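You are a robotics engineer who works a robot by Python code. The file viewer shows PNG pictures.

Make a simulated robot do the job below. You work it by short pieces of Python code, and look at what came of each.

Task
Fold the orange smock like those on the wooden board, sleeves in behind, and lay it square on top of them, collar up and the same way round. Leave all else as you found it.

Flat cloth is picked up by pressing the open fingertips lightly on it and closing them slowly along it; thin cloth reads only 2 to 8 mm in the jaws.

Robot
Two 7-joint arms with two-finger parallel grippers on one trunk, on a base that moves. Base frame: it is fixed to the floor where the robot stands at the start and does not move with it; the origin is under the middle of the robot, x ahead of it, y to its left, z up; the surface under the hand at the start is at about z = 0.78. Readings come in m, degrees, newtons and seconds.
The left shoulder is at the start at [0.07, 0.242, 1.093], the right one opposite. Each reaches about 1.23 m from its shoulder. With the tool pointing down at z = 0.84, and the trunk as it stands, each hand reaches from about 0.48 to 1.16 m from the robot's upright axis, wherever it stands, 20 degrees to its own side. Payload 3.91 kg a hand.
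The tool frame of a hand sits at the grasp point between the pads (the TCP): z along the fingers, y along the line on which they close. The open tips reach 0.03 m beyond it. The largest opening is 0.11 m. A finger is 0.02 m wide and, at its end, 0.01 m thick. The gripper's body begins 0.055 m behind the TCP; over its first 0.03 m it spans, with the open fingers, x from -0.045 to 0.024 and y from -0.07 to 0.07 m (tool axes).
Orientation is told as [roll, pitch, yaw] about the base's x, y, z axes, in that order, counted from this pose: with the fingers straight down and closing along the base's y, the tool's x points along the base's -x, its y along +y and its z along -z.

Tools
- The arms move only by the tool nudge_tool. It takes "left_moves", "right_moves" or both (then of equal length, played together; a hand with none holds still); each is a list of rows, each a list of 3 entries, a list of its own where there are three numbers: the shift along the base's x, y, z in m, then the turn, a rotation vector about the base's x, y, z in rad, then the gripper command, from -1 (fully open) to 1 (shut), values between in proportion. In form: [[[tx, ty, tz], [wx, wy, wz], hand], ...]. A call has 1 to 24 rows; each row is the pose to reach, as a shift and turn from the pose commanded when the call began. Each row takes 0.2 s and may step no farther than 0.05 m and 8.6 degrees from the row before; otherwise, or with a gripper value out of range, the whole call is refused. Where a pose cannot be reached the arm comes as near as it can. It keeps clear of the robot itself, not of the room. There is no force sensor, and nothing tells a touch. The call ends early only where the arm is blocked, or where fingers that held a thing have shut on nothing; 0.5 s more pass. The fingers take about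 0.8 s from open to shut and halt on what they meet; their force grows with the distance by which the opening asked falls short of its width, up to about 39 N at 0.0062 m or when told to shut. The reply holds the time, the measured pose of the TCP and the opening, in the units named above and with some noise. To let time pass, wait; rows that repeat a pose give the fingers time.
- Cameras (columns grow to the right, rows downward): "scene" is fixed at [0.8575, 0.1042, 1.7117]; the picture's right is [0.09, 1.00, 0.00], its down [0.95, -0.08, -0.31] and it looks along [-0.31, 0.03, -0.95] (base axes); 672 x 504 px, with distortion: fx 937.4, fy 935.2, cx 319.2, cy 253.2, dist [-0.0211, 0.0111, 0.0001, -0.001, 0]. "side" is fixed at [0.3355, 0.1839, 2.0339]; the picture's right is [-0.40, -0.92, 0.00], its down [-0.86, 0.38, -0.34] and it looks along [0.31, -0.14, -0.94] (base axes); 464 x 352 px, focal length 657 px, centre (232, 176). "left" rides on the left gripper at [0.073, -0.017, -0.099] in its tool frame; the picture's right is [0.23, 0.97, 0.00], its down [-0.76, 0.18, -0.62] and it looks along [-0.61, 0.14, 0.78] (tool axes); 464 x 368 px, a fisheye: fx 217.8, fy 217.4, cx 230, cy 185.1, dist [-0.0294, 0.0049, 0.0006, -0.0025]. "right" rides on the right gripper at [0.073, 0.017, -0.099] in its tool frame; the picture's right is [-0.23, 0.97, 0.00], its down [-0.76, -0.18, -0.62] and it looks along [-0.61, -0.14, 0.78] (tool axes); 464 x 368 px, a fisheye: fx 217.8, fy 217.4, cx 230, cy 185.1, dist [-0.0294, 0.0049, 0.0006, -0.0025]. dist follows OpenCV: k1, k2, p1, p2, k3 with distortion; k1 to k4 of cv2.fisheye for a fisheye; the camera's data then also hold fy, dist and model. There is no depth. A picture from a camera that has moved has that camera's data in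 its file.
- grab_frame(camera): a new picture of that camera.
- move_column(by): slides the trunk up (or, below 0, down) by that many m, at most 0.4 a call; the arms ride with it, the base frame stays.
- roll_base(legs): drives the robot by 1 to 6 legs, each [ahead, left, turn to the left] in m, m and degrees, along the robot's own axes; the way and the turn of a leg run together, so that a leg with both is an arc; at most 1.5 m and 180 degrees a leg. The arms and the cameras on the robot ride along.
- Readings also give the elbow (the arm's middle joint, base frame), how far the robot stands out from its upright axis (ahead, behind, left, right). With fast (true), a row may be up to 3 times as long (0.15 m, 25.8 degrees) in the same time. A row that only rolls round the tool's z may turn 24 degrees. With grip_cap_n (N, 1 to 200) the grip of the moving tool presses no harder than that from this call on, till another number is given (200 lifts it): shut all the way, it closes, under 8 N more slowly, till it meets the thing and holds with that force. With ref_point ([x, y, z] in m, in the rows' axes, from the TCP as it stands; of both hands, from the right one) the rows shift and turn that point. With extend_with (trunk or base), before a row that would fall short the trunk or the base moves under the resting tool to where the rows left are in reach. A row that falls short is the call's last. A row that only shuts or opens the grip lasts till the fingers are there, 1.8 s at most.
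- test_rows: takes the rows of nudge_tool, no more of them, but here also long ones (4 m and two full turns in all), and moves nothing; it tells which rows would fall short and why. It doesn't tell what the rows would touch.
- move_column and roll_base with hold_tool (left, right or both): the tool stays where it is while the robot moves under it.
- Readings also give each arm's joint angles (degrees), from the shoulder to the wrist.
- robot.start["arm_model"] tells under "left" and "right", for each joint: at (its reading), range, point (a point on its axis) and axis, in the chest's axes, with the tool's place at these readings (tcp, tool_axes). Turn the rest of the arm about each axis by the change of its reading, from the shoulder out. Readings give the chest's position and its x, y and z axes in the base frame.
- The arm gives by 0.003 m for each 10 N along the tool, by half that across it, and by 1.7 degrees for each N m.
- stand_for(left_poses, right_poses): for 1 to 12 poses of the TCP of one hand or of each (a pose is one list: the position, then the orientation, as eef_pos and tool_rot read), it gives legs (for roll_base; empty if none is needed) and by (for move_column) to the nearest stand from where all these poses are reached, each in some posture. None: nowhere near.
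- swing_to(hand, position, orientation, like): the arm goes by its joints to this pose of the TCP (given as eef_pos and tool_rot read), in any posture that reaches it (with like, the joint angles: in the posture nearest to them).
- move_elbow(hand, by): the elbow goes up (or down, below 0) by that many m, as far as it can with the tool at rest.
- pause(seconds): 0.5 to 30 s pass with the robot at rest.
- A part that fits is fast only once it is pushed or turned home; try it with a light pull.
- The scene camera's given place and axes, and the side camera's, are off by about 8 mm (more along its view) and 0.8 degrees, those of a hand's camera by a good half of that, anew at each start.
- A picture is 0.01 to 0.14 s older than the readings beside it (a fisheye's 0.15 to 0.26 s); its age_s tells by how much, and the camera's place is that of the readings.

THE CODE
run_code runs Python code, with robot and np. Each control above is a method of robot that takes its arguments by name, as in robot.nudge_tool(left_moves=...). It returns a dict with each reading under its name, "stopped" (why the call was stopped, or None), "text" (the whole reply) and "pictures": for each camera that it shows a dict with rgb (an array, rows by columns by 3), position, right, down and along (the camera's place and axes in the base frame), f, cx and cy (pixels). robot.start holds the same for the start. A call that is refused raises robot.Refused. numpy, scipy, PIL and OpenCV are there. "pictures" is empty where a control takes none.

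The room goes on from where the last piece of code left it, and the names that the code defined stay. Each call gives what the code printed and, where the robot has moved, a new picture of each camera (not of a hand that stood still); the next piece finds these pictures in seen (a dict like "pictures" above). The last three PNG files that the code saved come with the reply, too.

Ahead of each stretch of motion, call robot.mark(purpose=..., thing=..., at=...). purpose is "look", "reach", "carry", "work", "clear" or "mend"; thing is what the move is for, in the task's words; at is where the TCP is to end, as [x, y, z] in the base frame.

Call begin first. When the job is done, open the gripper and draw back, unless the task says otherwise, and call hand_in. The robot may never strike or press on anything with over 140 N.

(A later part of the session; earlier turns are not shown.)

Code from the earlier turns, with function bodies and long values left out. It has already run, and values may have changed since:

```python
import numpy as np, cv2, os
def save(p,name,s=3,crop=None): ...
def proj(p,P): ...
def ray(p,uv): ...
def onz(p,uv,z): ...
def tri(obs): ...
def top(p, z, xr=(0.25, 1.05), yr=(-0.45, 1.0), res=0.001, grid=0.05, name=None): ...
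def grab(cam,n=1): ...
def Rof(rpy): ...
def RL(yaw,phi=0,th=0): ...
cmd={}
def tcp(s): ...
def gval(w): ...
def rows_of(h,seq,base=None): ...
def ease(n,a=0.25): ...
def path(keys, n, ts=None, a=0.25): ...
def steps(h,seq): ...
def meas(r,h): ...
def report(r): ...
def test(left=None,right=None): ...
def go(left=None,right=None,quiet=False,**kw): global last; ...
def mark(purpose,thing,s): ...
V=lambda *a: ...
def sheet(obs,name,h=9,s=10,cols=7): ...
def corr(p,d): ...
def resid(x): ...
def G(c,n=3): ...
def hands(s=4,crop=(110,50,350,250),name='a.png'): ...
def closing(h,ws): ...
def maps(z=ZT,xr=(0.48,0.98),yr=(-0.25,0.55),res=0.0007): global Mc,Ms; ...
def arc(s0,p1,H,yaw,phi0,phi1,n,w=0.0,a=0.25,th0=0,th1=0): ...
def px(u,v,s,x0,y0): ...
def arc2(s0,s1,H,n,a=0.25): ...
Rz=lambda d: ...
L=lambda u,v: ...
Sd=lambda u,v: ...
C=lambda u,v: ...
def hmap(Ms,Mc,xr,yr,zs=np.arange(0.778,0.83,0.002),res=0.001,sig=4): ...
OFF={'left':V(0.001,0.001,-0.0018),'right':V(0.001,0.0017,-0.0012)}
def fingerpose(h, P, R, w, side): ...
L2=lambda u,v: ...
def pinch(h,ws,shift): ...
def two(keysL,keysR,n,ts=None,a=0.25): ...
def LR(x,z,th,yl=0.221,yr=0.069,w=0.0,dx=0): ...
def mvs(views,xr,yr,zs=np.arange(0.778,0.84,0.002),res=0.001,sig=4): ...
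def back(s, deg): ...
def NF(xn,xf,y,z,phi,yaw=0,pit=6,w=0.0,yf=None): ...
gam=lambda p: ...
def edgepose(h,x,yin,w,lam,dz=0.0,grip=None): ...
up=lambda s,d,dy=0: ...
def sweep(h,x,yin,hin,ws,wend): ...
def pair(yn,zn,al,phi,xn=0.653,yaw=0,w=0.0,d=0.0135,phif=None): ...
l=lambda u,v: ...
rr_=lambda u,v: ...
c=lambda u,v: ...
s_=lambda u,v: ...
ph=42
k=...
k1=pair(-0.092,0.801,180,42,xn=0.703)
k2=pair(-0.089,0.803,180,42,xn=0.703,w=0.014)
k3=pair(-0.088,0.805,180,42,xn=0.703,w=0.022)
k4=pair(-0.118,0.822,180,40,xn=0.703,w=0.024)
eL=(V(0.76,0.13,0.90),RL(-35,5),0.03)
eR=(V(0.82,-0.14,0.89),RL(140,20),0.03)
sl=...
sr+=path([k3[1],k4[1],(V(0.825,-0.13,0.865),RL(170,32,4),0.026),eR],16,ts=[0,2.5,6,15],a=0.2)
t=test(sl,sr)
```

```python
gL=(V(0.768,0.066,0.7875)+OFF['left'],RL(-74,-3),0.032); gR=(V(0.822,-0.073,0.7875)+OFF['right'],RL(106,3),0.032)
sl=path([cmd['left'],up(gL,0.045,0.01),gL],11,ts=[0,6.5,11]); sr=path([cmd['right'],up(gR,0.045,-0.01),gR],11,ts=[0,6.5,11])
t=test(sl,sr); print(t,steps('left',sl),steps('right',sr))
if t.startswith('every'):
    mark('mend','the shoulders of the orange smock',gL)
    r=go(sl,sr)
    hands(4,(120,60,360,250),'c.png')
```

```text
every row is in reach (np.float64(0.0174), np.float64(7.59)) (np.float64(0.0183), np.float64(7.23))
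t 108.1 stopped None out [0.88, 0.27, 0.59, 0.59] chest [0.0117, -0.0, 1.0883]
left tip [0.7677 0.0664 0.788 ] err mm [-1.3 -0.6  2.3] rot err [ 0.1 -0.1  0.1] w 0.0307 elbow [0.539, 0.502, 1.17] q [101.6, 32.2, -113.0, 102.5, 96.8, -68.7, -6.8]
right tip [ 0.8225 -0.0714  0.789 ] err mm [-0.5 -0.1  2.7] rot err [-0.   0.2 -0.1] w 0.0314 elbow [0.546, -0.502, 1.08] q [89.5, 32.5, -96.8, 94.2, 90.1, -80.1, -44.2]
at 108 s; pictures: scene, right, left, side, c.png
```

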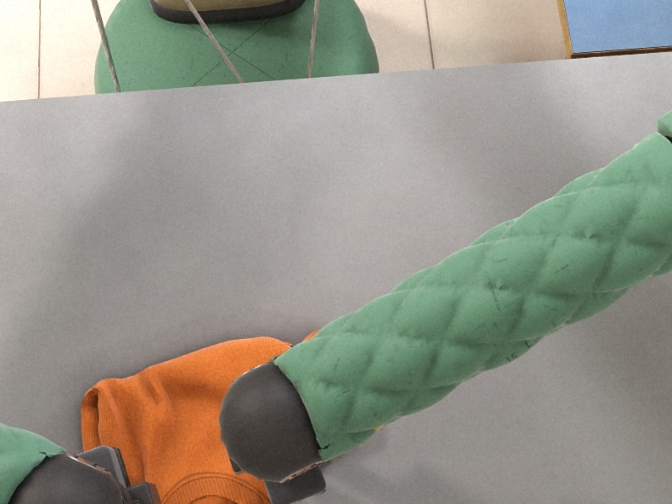

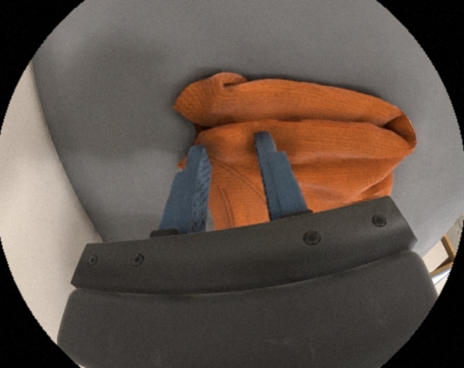

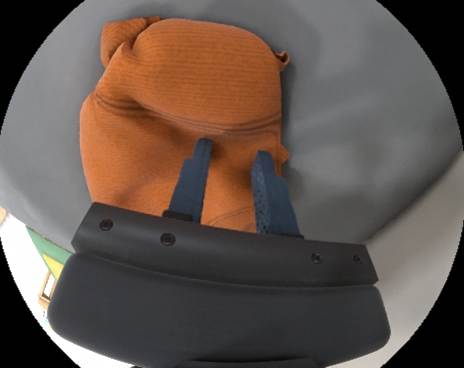

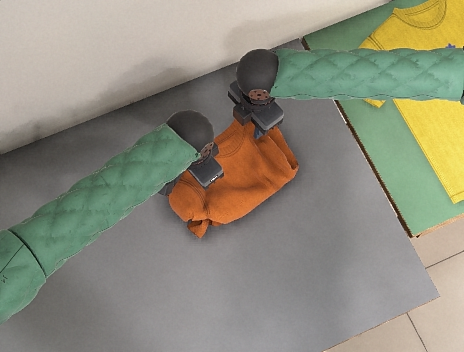

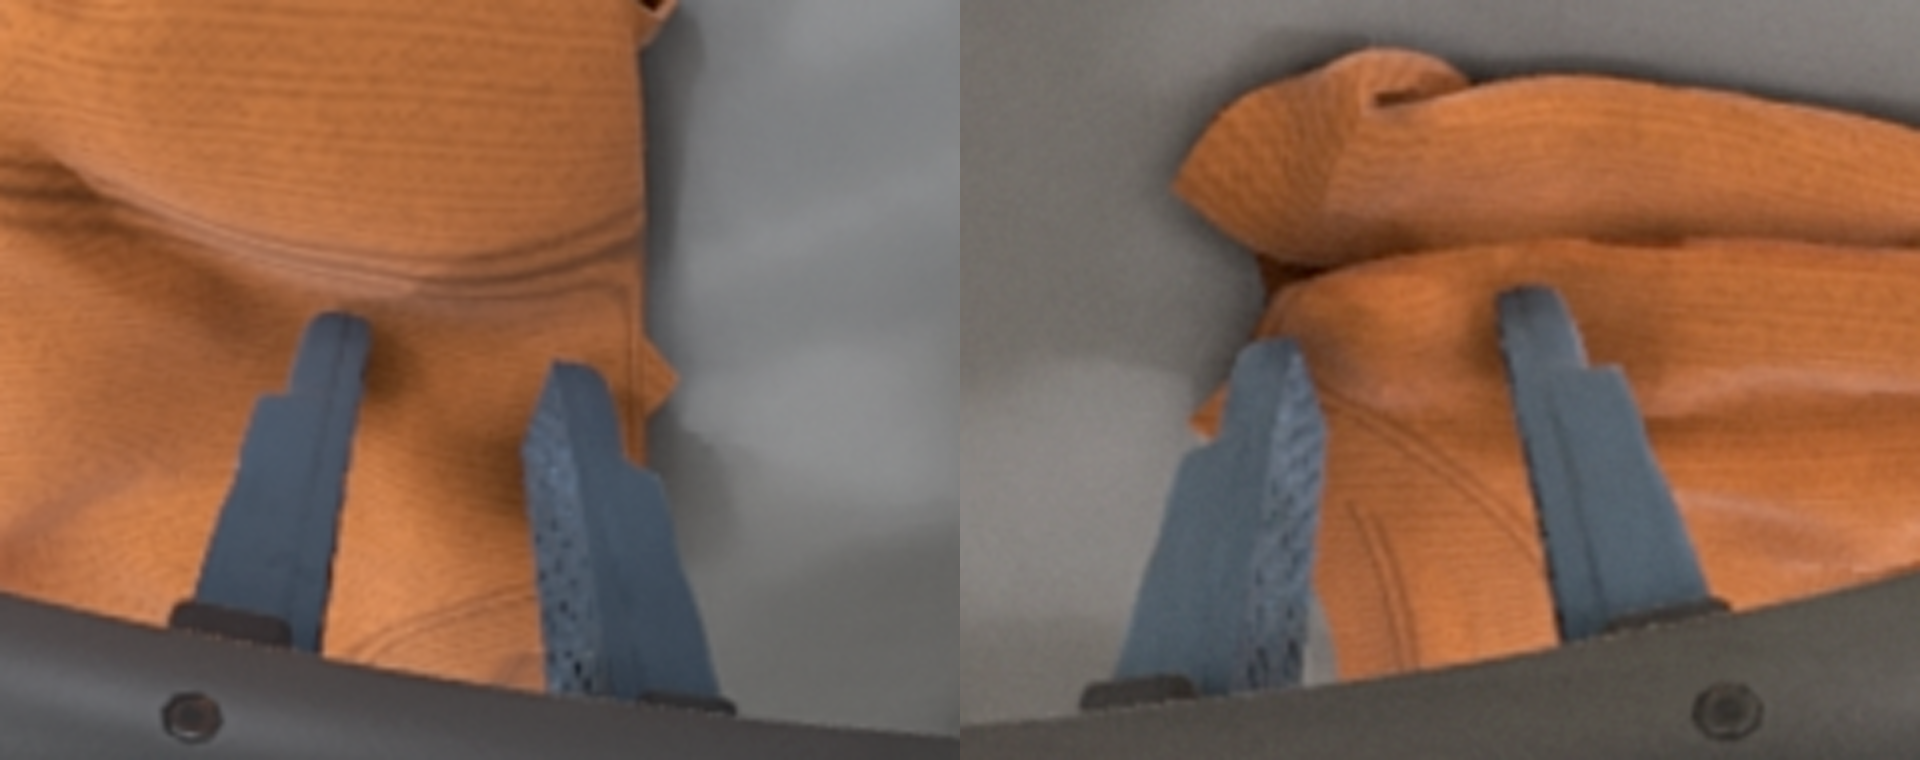

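```python
cl=(cmd['left'][0]+V(0,0,-0.002),cmd['left'][1],0.032)
ws=[0.028,0.024,0.020,0.016,0.012,0.006,0.0]
u_=V(0.96,0.277,0)
sl=[cl]+[(cl[0]+u_*0.007*(0.032-w)/0.032,cl[1],w) for w in ws]
cr=(cmd['right'][0]+V(0,0,-0.0003),cmd['right'][1],0.032)
sr=[cr]+[(cr[0]+u_*0.006*(0.032-w)/0.032,cr[1],w) for w in ws]
mark('mend','the shoulders of the orange smock',sl[-1])
r=go(sl,sr)
hands(4,(120,60,360,250),'b.png')
if min(r['left_grip_width'],r['right_grip_width'])>0.0012:
    eL=(cmd['left'][0]+V(-0.012,0,0.055),RL(-78,-3),0); eR=(cmd['right'][0]+V(-0.022,-0.002,0.06),RL(102,3),0)
    sl,sr=two([eL],[eR],6,a=0.4)
    mark('mend','the shoulders of the orange smock',eL)
    r=go(sl,sr)
    hands(3,(80,20,400,280),'c.png')
```

```text
t 111.0 stopped None out [0.89, 0.27, 0.59, 0.58] chest [0.0114, -0.0, 1.0882]
left tip [0.774  0.0681 0.7859] err mm [-1.7 -0.8  2.2] rot err [-0. -0. -0.] w 0.0021 elbow [0.54, 0.501, 1.167] q [101.2, 32.1, -112.9, 101.5, 96.9, -68.7, -7.7]
right tip [ 0.8276 -0.0695  0.788 ] err mm [-1.2  0.2  2. ] rot err [0.1 0.1 0.1] w 0.0046 elbow [0.548, -0.498, 1.079] q [89.3, 32.1, -96.7, 93.4, 90.0, -80.0, -44.9]
t 113.3 stopped None out [0.86, 0.27, 0.6, 0.6] chest [0.012, -0.0, 1.088]
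left tip [0.7626 0.068  0.84  ] err mm [-1.1 -0.9  1.3] rot err [-0.3 -0.1  0.1] w 0.0021 elbow [0.529, 0.511, 1.196] q [104.8, 33.3, -111.4, 103.9, 99.9, -71.3, -11.1]
right tip [ 0.8055 -0.0727  0.848 ] err mm [-1.3 -1.1  2. ] rot err [ 0.2  0.1 -0. ] w 0.0043 elbow [0.539, -0.514, 1.109] q [92.8, 34.0, -95.0, 97.7, 92.7, -83.2, -38.5]
at 113 s; pictures: scene, right, left, side, b.png, c.png
```

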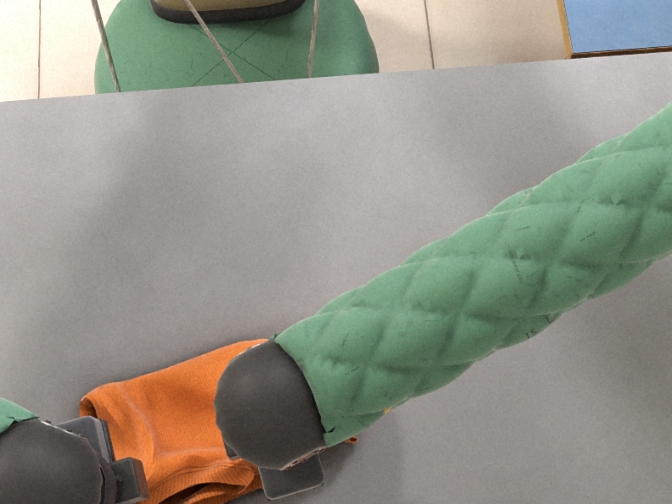

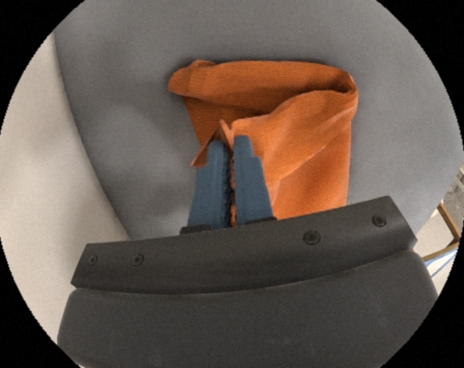

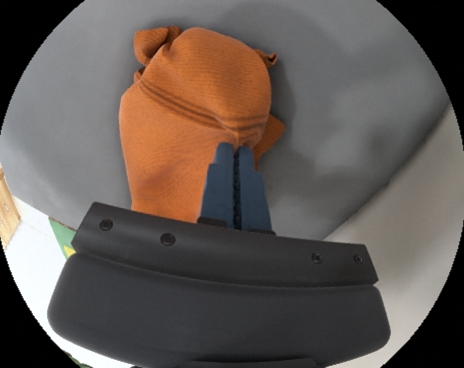

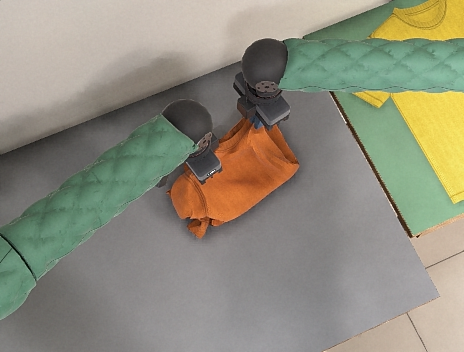

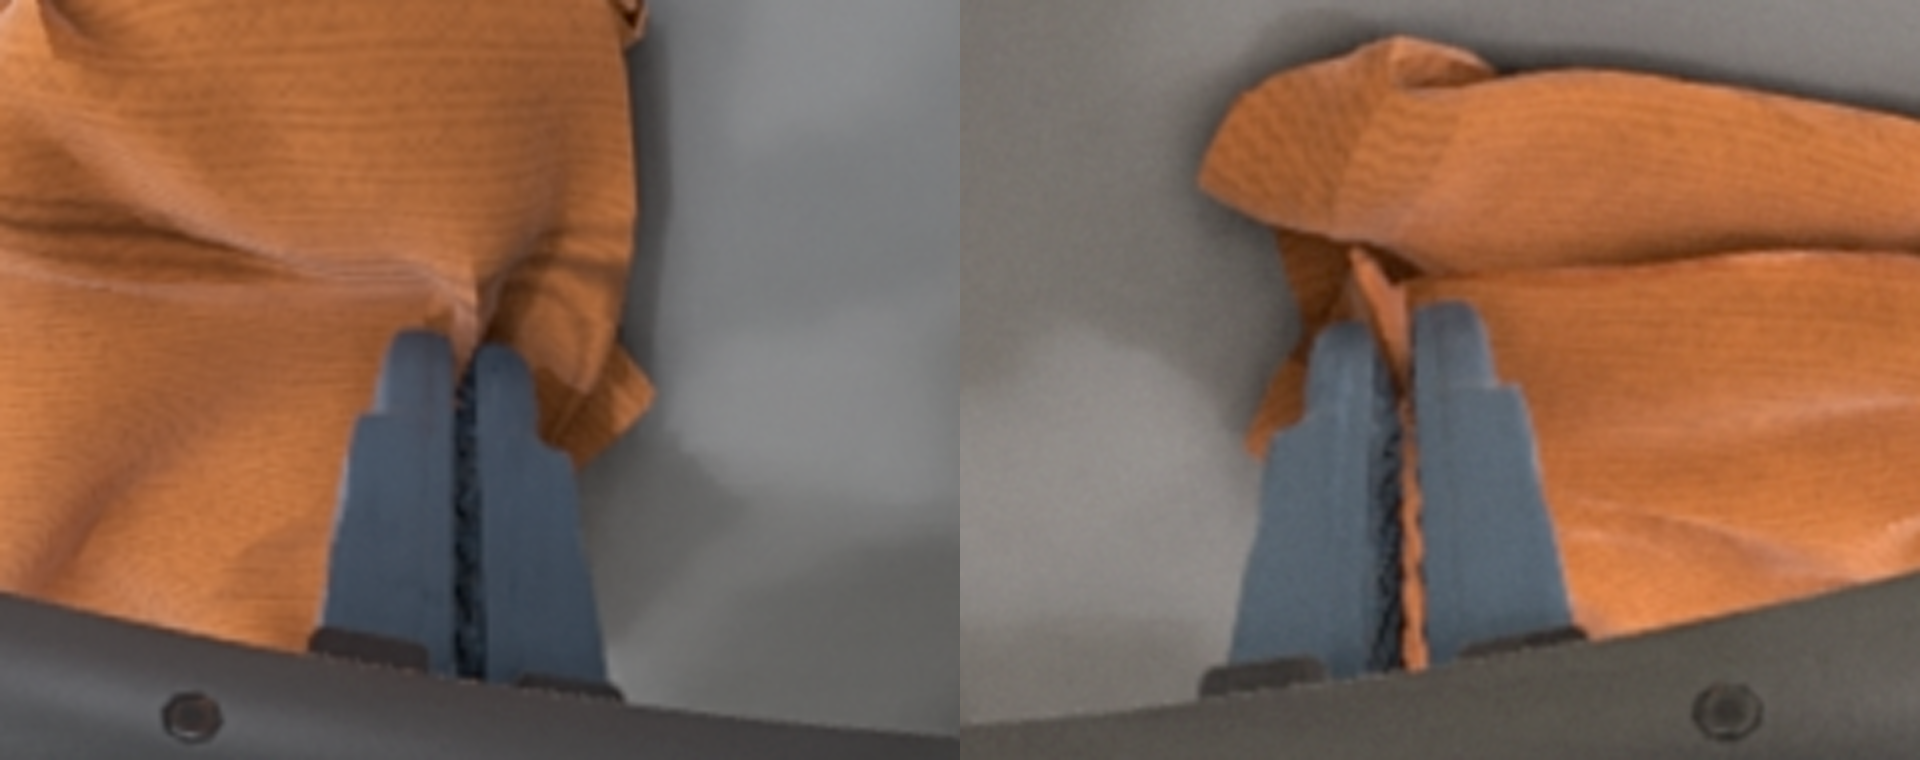

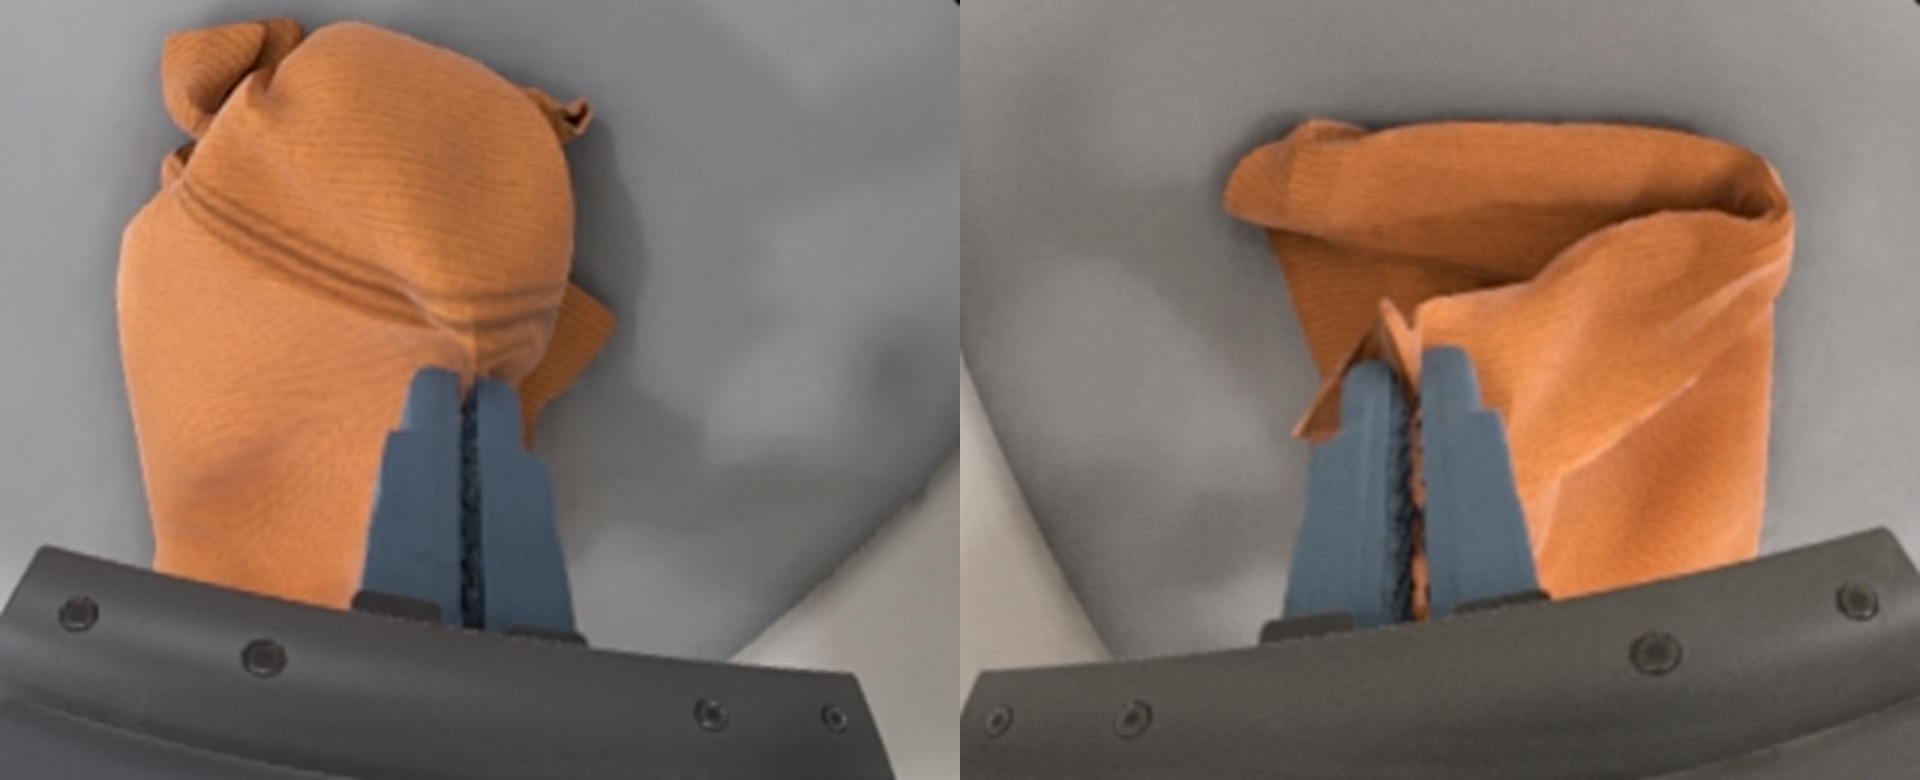

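```python
def resync(r):
    for h in ('left','right'):
        p,R=meas(r,h); cmd[h]=(p+OFF[h],R,cmd[h][2])
robot.mark(purpose='mend',thing='the orange smock, to hang it out straight',at=(tcp(cmd['left'])+V(0,0,0.18)).round(3).tolist())
r=robot.move_column(by=0.18); last=r
for h in cmd: cmd[h]=(cmd[h][0]+V(0,0,0.18),cmd[h][1],cmd[h][2])
report(r)
def SH(x,z,th,yc=0.0,w=0.0,dl=(0,-0.016),yl=0.085,yr=-0.062,lean=3):
    return (V(x+dl[0],yc+yl,z+dl[1])+OFF['left'],RL(-90,-lean,th),w),(V(x,yc+yr,z)+OFF['right'],RL(90,lean,th),w)
k=[SH(0.805,1.10,-4,-0.008,dl=(-0.015,-0.014)),SH(0.84,1.15,-8,0.0)]
sl,sr=two([q[0] for q in k],[q[1] for q in k],9,ts=[0,1.2,2.2],a=0.35)
t=test(sl,sr); print(t,steps('left',sl))
if t.startswith('every'):
    mark('mend','the orange smock, to hang it out straight',sl[-1])
    r=go(sl,sr)
    hands(3,(80,20,400,280),'c.png')
```

```text
t 116.1 stopped None out [0.87, 0.27, 0.6, 0.6] chest [0.0145, 0.0, 1.2678]
left tip [0.763  0.068  1.0189] err mm [-0.7 -1.   0.2] rot err [-0.3  0.   0.1] w 0.0021 elbow [0.528, 0.511, 1.376] q [104.8, 33.4, -111.4, 104.2, 99.7, -71.3, -10.9]
right tip [ 0.8067 -0.0721  1.0264] err mm [-0.1 -0.5  0.4] rot err [ 0.2  0.1 -0. ] w 0.0043 elbow [0.539, -0.514, 1.289] q [92.9, 34.0, -95.2, 97.8, 92.7, -83.1, -38.4]
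every row is in reach (np.float64(0.0215), np.float64(3.59))
t 119.0 stopped None out [0.88, 0.27, 0.6, 0.58] chest [0.0143, 0.0002, 1.268]
left tip [0.8395 0.0848 1.1337] err mm [-1.5 -1.2  1.5] rot err [-0.   0.1  0.1] w 0.0021 elbow [0.517, 0.509, 1.42] q [110.0, 33.2, -107.5, 97.2, 99.9, -75.2, -28.7]
right tip [ 0.8404 -0.0609  1.15  ] err mm [-0.6 -0.6  1.2] rot err [0.  0.1 0.1] w 0.0043 elbow [0.539, -0.502, 1.349] q [99.8, 32.5, -91.7, 95.9, 92.3, -86.2, -26.8]
at 119 s; pictures: scene, right, left, side, c.png
```

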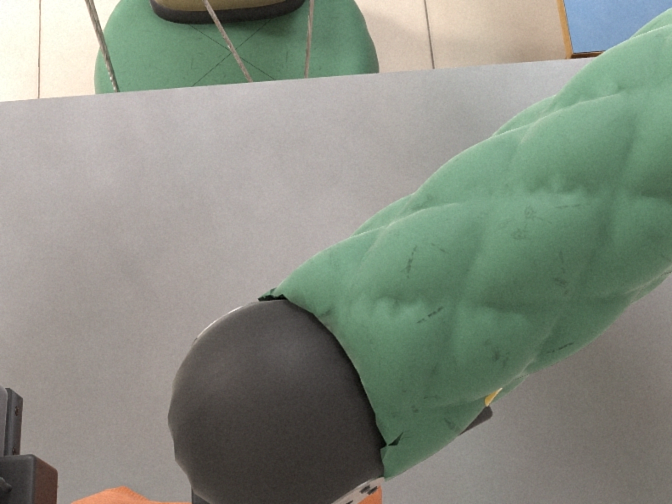

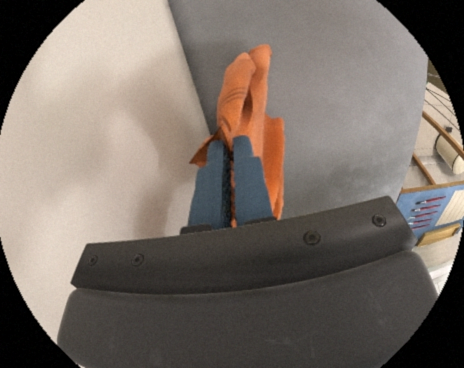

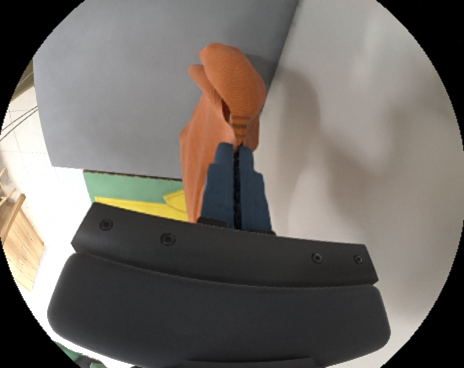

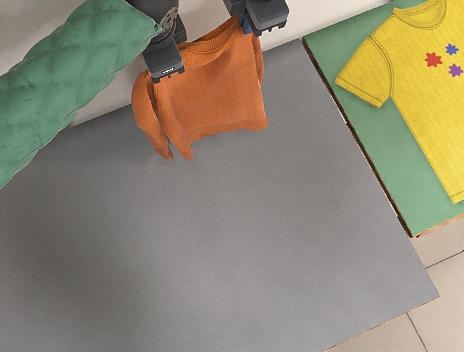

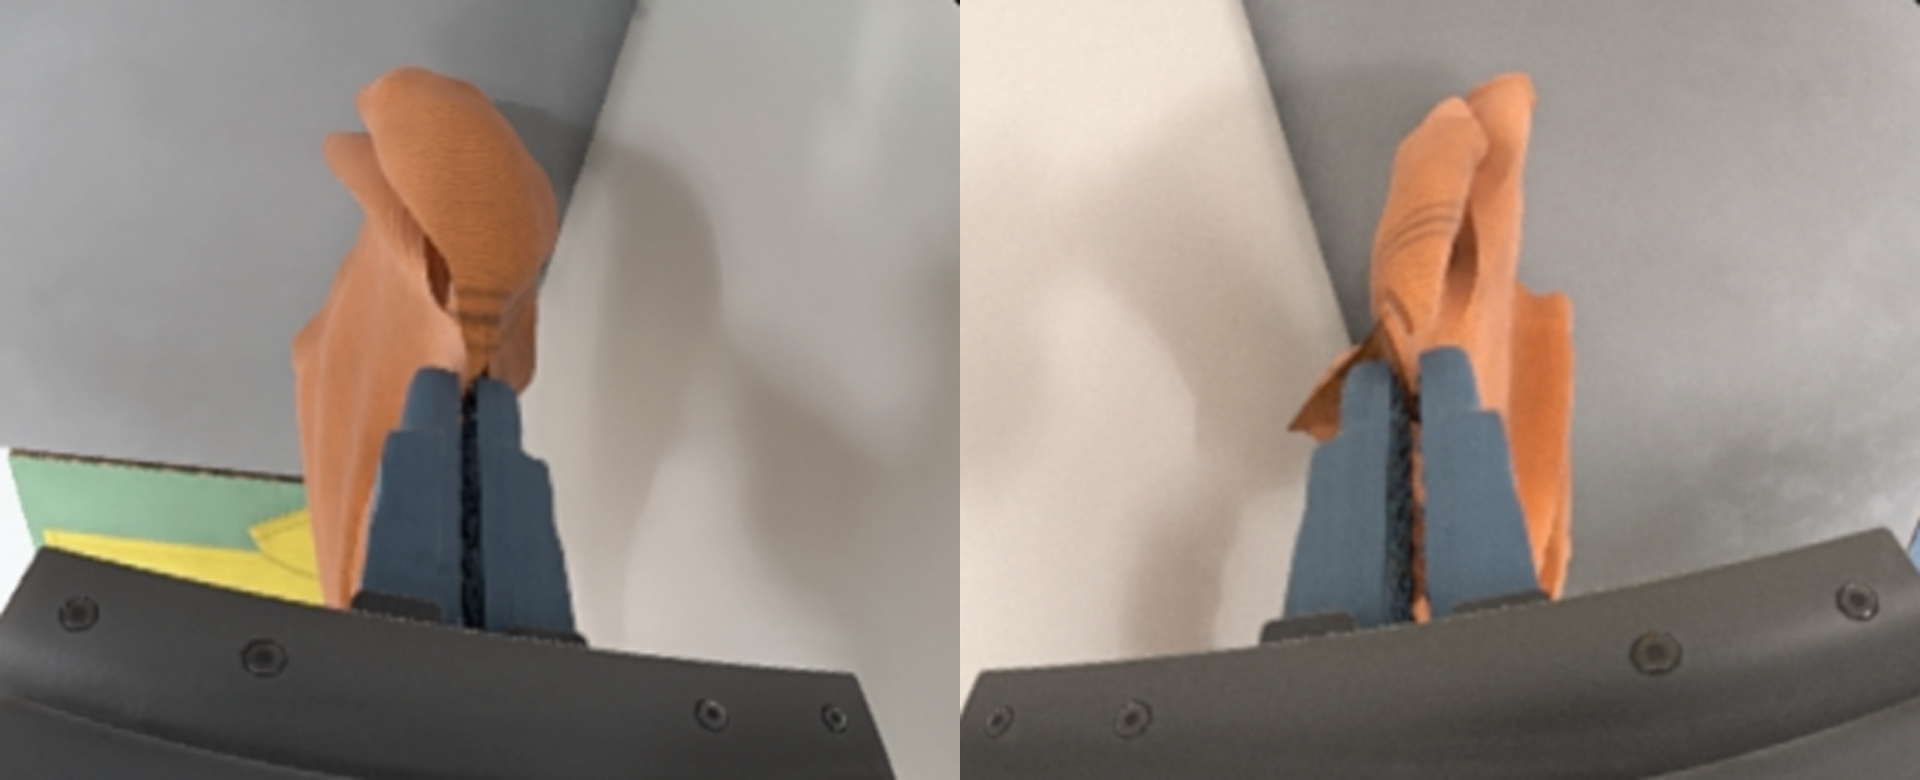

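```python
save(gam(G('side',5)),'c.png',7,(115,0,290,180))
def SHa(x,z,th,al,yc=0.0,w=0.0):
    a=np.radians(al); return SH(x,z,th,yc,w,dl=(0.016*np.cos(a),-0.016*np.sin(a)))
k=[SHa(0.825,1.105,-9,85),SHa(0.765,1.045,-13,70),SHa(0.68,0.97,-20,50),SHa(0.595,0.895,-27,28),SHa(0.535,0.835,-33,10),SHa(0.512,0.802,-36,0)]
sl,sr=two([q[0] for q in k],[q[1] for q in k],20,ts=[0,0.6,1.5,2.7,3.9,4.8,5.3],a=0.2)
t=test(sl,sr); print(t,steps('left',sl))
if t.startswith('every'):
    mark('mend','the orange smock, to lay it out back up',sl[-1])
    r=go(sl,sr)
    maps(z=0.788,xr=(0.42,0.93),yr=(-0.25,0.28),res=0.0005)
```

```text
every row is in reach (np.float64(0.0307), np.float64(2.09))
t 125.6 stopped None out [0.63, 0.27, 0.62, 0.63] chest [0.0107, 0.0001, 1.2681]
left tip [0.5275 0.0849 0.8026] err mm [-1.5 -1.1  2.4] rot err [ 0.1 -0.1  0.1] w 0.0021 elbow [0.524, 0.529, 1.196] q [83.7, 35.1, -127.7, 136.9, 18.7, -81.1, 30.0]
right tip [ 0.5123 -0.0611  0.8026] err mm [-0.7 -0.8  1.8] rot err [-0.1  0.2 -0.2] w 0.0042 elbow [0.499, -0.538, 1.119] q [72.8, 36.6, -116.6, 137.2, 17.5, -87.4, 22.4]
at 126 s; pictures: scene, right, left, side, c.png, a.png, b.png
```

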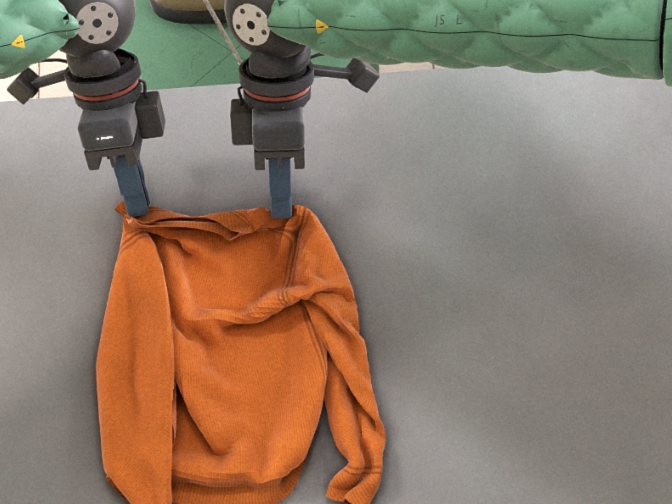

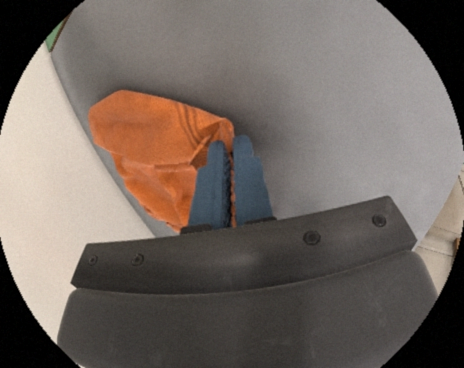

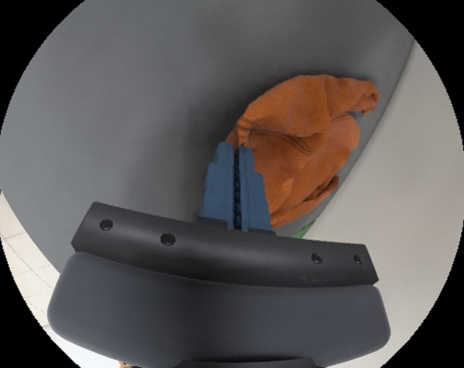

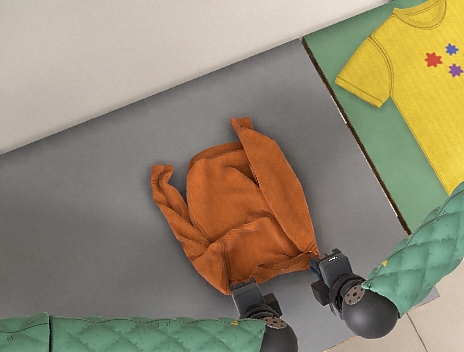

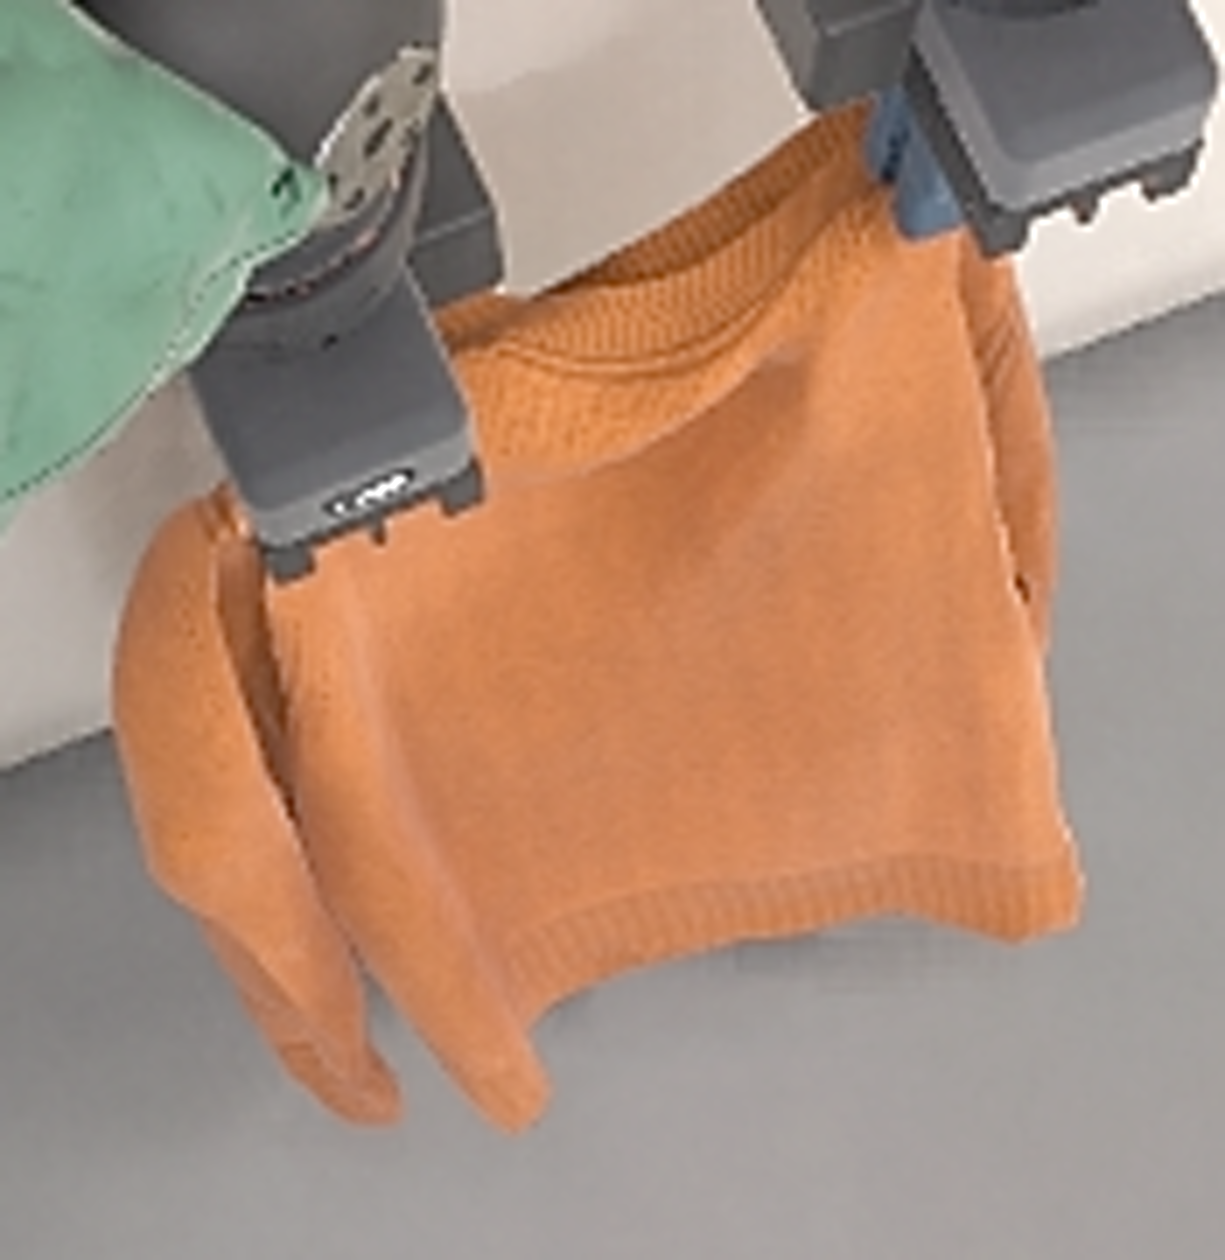

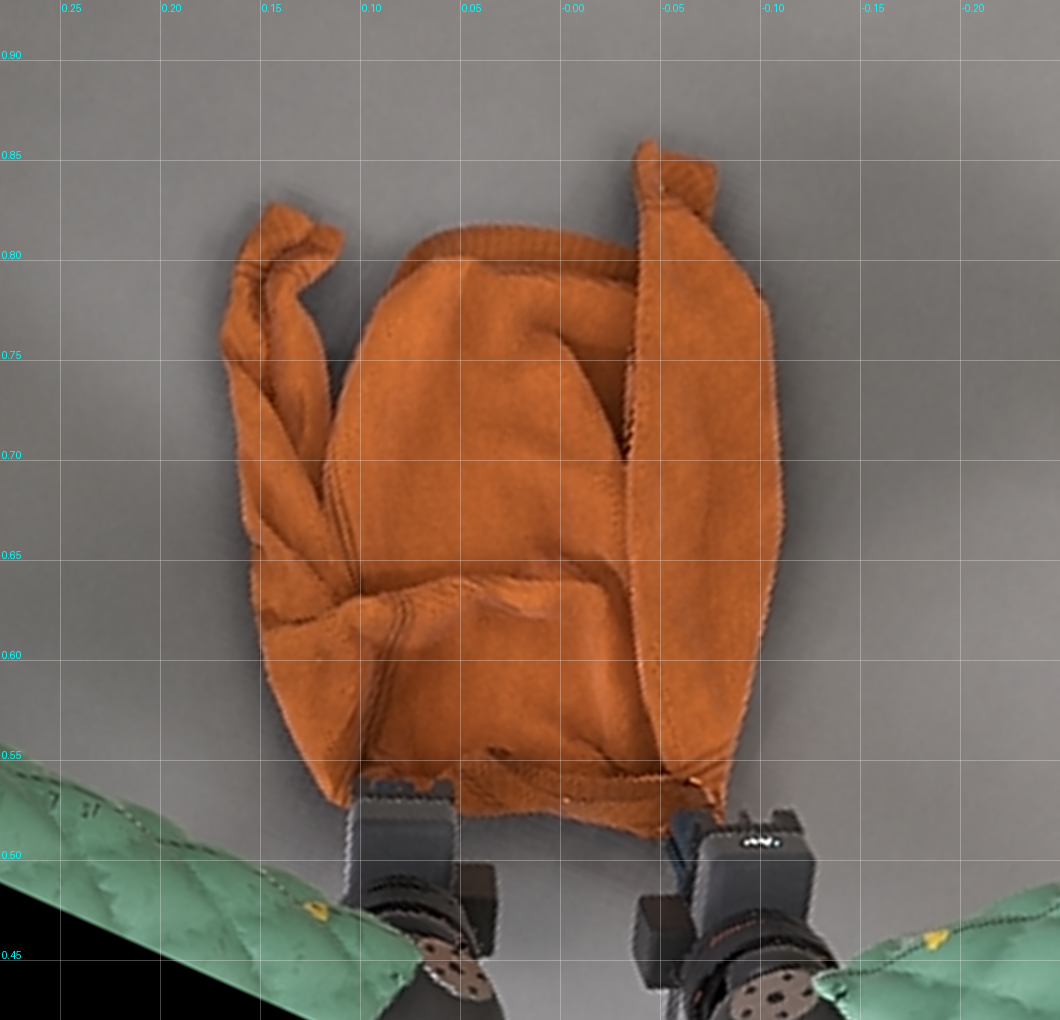

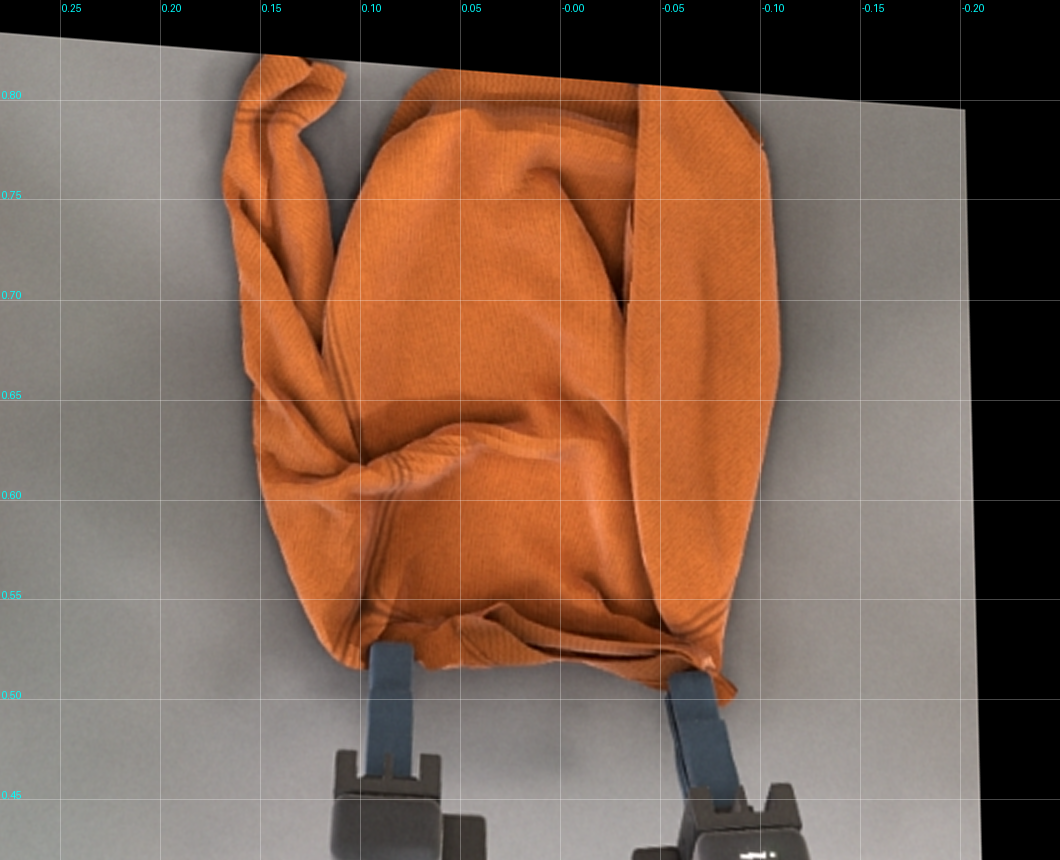

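```python
o1=SHa(0.510,0.802,-36,0,w=0.012); o2=SHa(0.508,0.803,-36,0,w=0.018)
k=[SHa(0.482,0.806,-33,0,w=0.02),SHa(0.47,0.835,-24,0,w=0.028)]
eL=(V(0.52,0.125,0.885),RL(-90,-3,-4),0.036); eR=(V(0.52,-0.075,0.885),RL(90,3,-4),0.036)
sl=[o1[0],o2[0]]+path([o2[0],k[0][0],k[1][0],eL],11,ts=[0,2.5,5,10]); sr=[o1[1],o2[1]]+path([o2[1],k[0][1],k[1][1],eR],11,ts=[0,2.5,5,10])
t=test(sl,sr); print(t,steps('left',sl))
if t.startswith('every'):
    mark('mend','the shoulder seams of the orange smock',sl[-1])
    r=go(sl,sr)
    Ms=G('side',6);Mc=G('scene',5);Ml=G('left',5);Mr=G('right',5)
    top(Mc,0.79,(0.45,0.83),(-0.16,0.22),0.00035,0.02,name='a.png')
    hands(3,(100,20,420,260),'c.png')
```

```text
every row is in reach (np.float64(0.0201), np.float64(4.51))
t 128.7 stopped None out [0.6, 0.27, 0.69, 0.67] chest [0.0111, 0.0004, 1.2679]
left tip [0.5188 0.1243 0.8872] err mm [-1.2 -0.7  2.2] rot err [-0.1  0.   0.1] w 0.0351 elbow [0.479, 0.596, 1.308] q [98.3, 44.1, -121.5, 135.5, 70.2, -65.1, 4.6]
right tip [ 0.5194 -0.076   0.8869] err mm [-0.6 -1.   1.9] rot err [ 0.2  0.3 -0.1] w 0.0351 elbow [0.4899, -0.58, 1.207] q [82.9, 42.3, -104.2, 133.6, 68.5, -77.2, 4.4]
at 129 s; pictures: scene, right, left, side, a.png, c.png
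```

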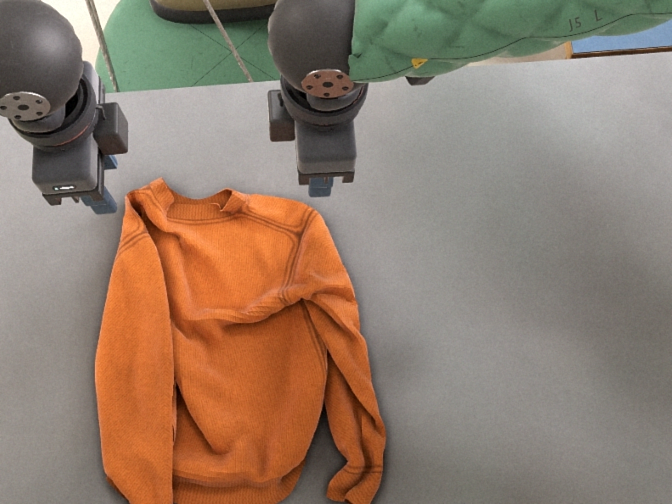

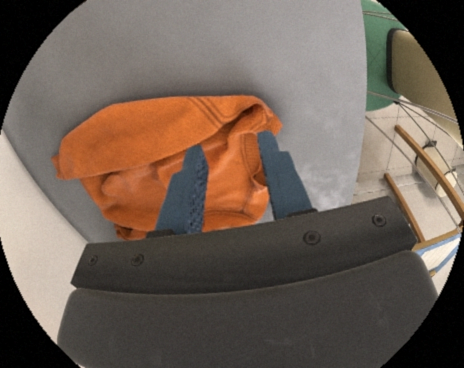

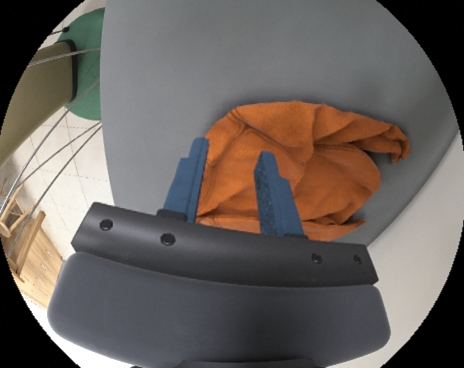

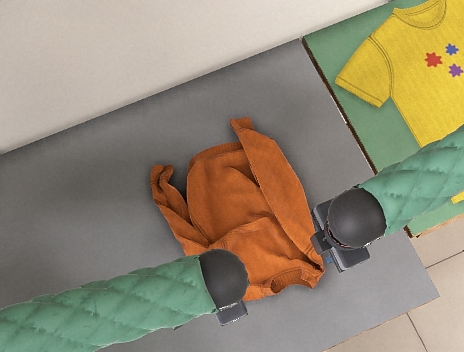

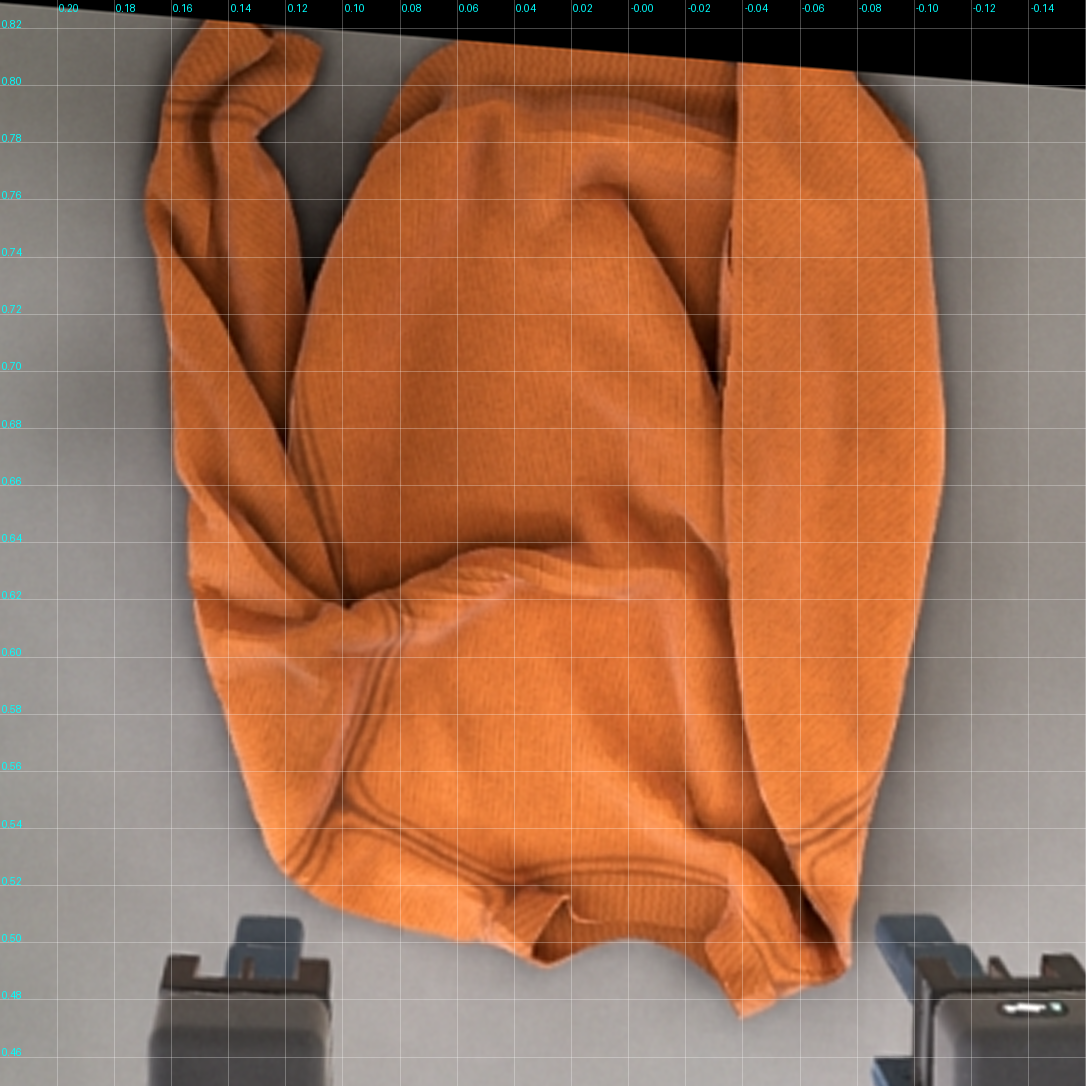

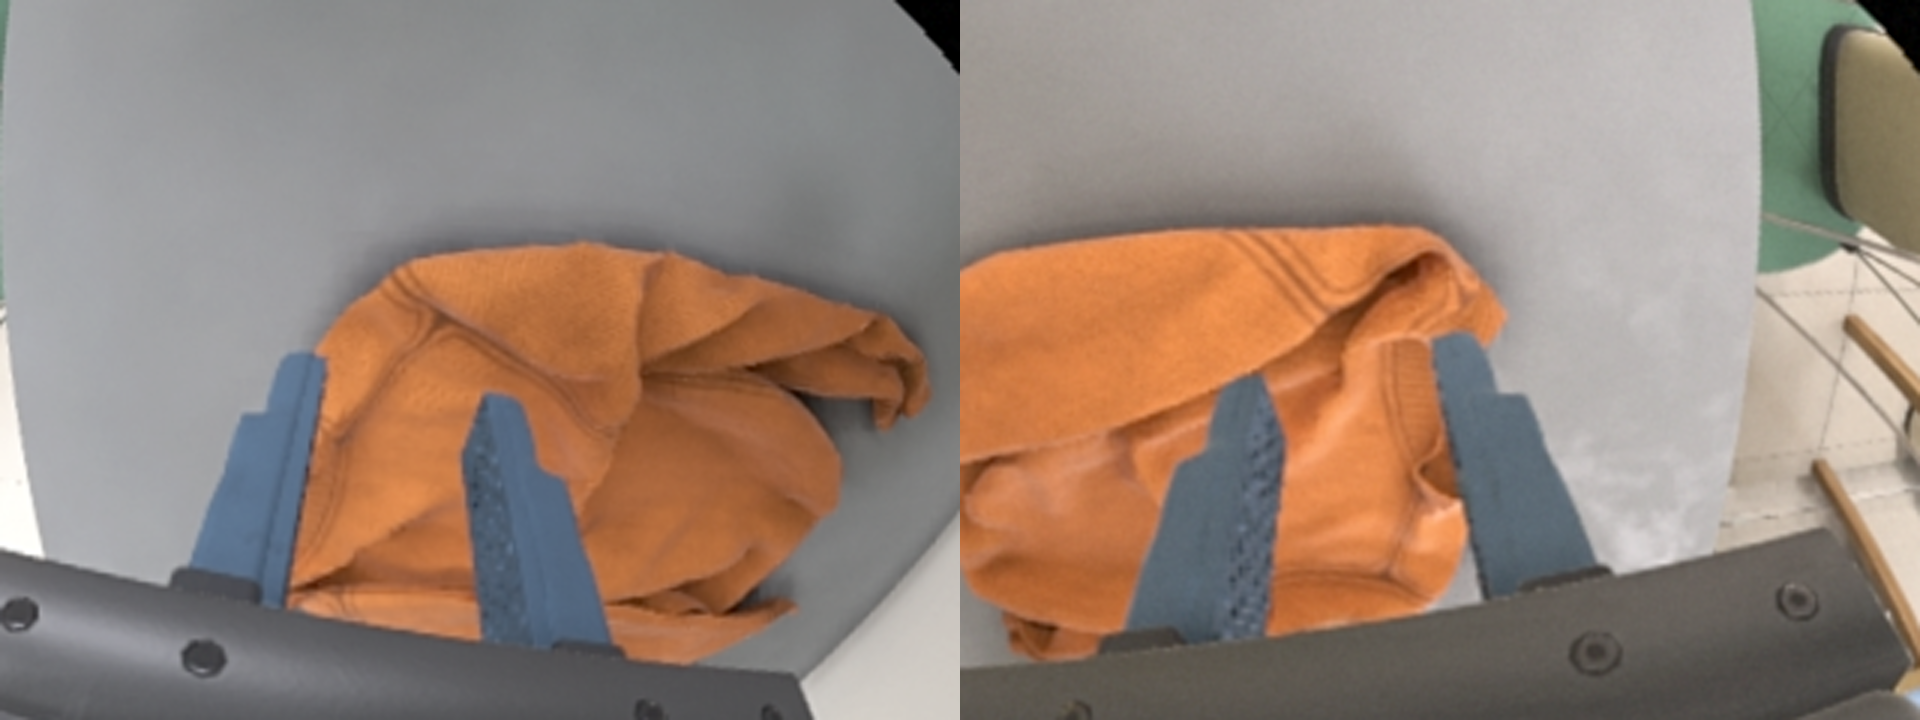

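```python
gL=(V(0.548,0.106,0.784)+OFF['left'],RL(-90,-2),0.034); gR=(V(0.548,-0.062,0.785)+OFF['right'],RL(90,2),0.034)
sl=path([cmd['left'],up(gL,0.035),gL],8,ts=[0,4.5,8],a=0.35); sr=path([cmd['right'],up(gR,0.035),gR],8,ts=[0,4.5,8],a=0.35)
t=test(sl,sr); print(t)
if t.startswith('every'):
    mark('mend','the shoulder seams of the orange smock',gL)
    r=go(sl,sr)
    hands(4,(120,60,360,250),'c.png')
```

```text
every row is in reach
t 131.0 stopped None out [0.63, 0.27, 0.65, 0.64] chest [0.0111, 0.0002, 1.2678]
left tip [0.5479 0.1065 0.7846] err mm [-1.1 -0.5  2.4] rot err [-0.3 -0.   0. ] w 0.034 elbow [0.513, 0.554, 1.249] q [90.1, 38.4, -123.6, 124.6, 68.8, -60.6, 1.5]
right tip [ 0.5473 -0.0615  0.7859] err mm [-1.7 -1.2  2.1] rot err [ 0.2  0.1 -0.1] w 0.0349 elbow [0.503, -0.548, 1.156] q [76.9, 38.0, -107.7, 123.1, 66.2, -72.6, 0.0]
at 131 s; pictures: scene, right, left, side, c.png
```

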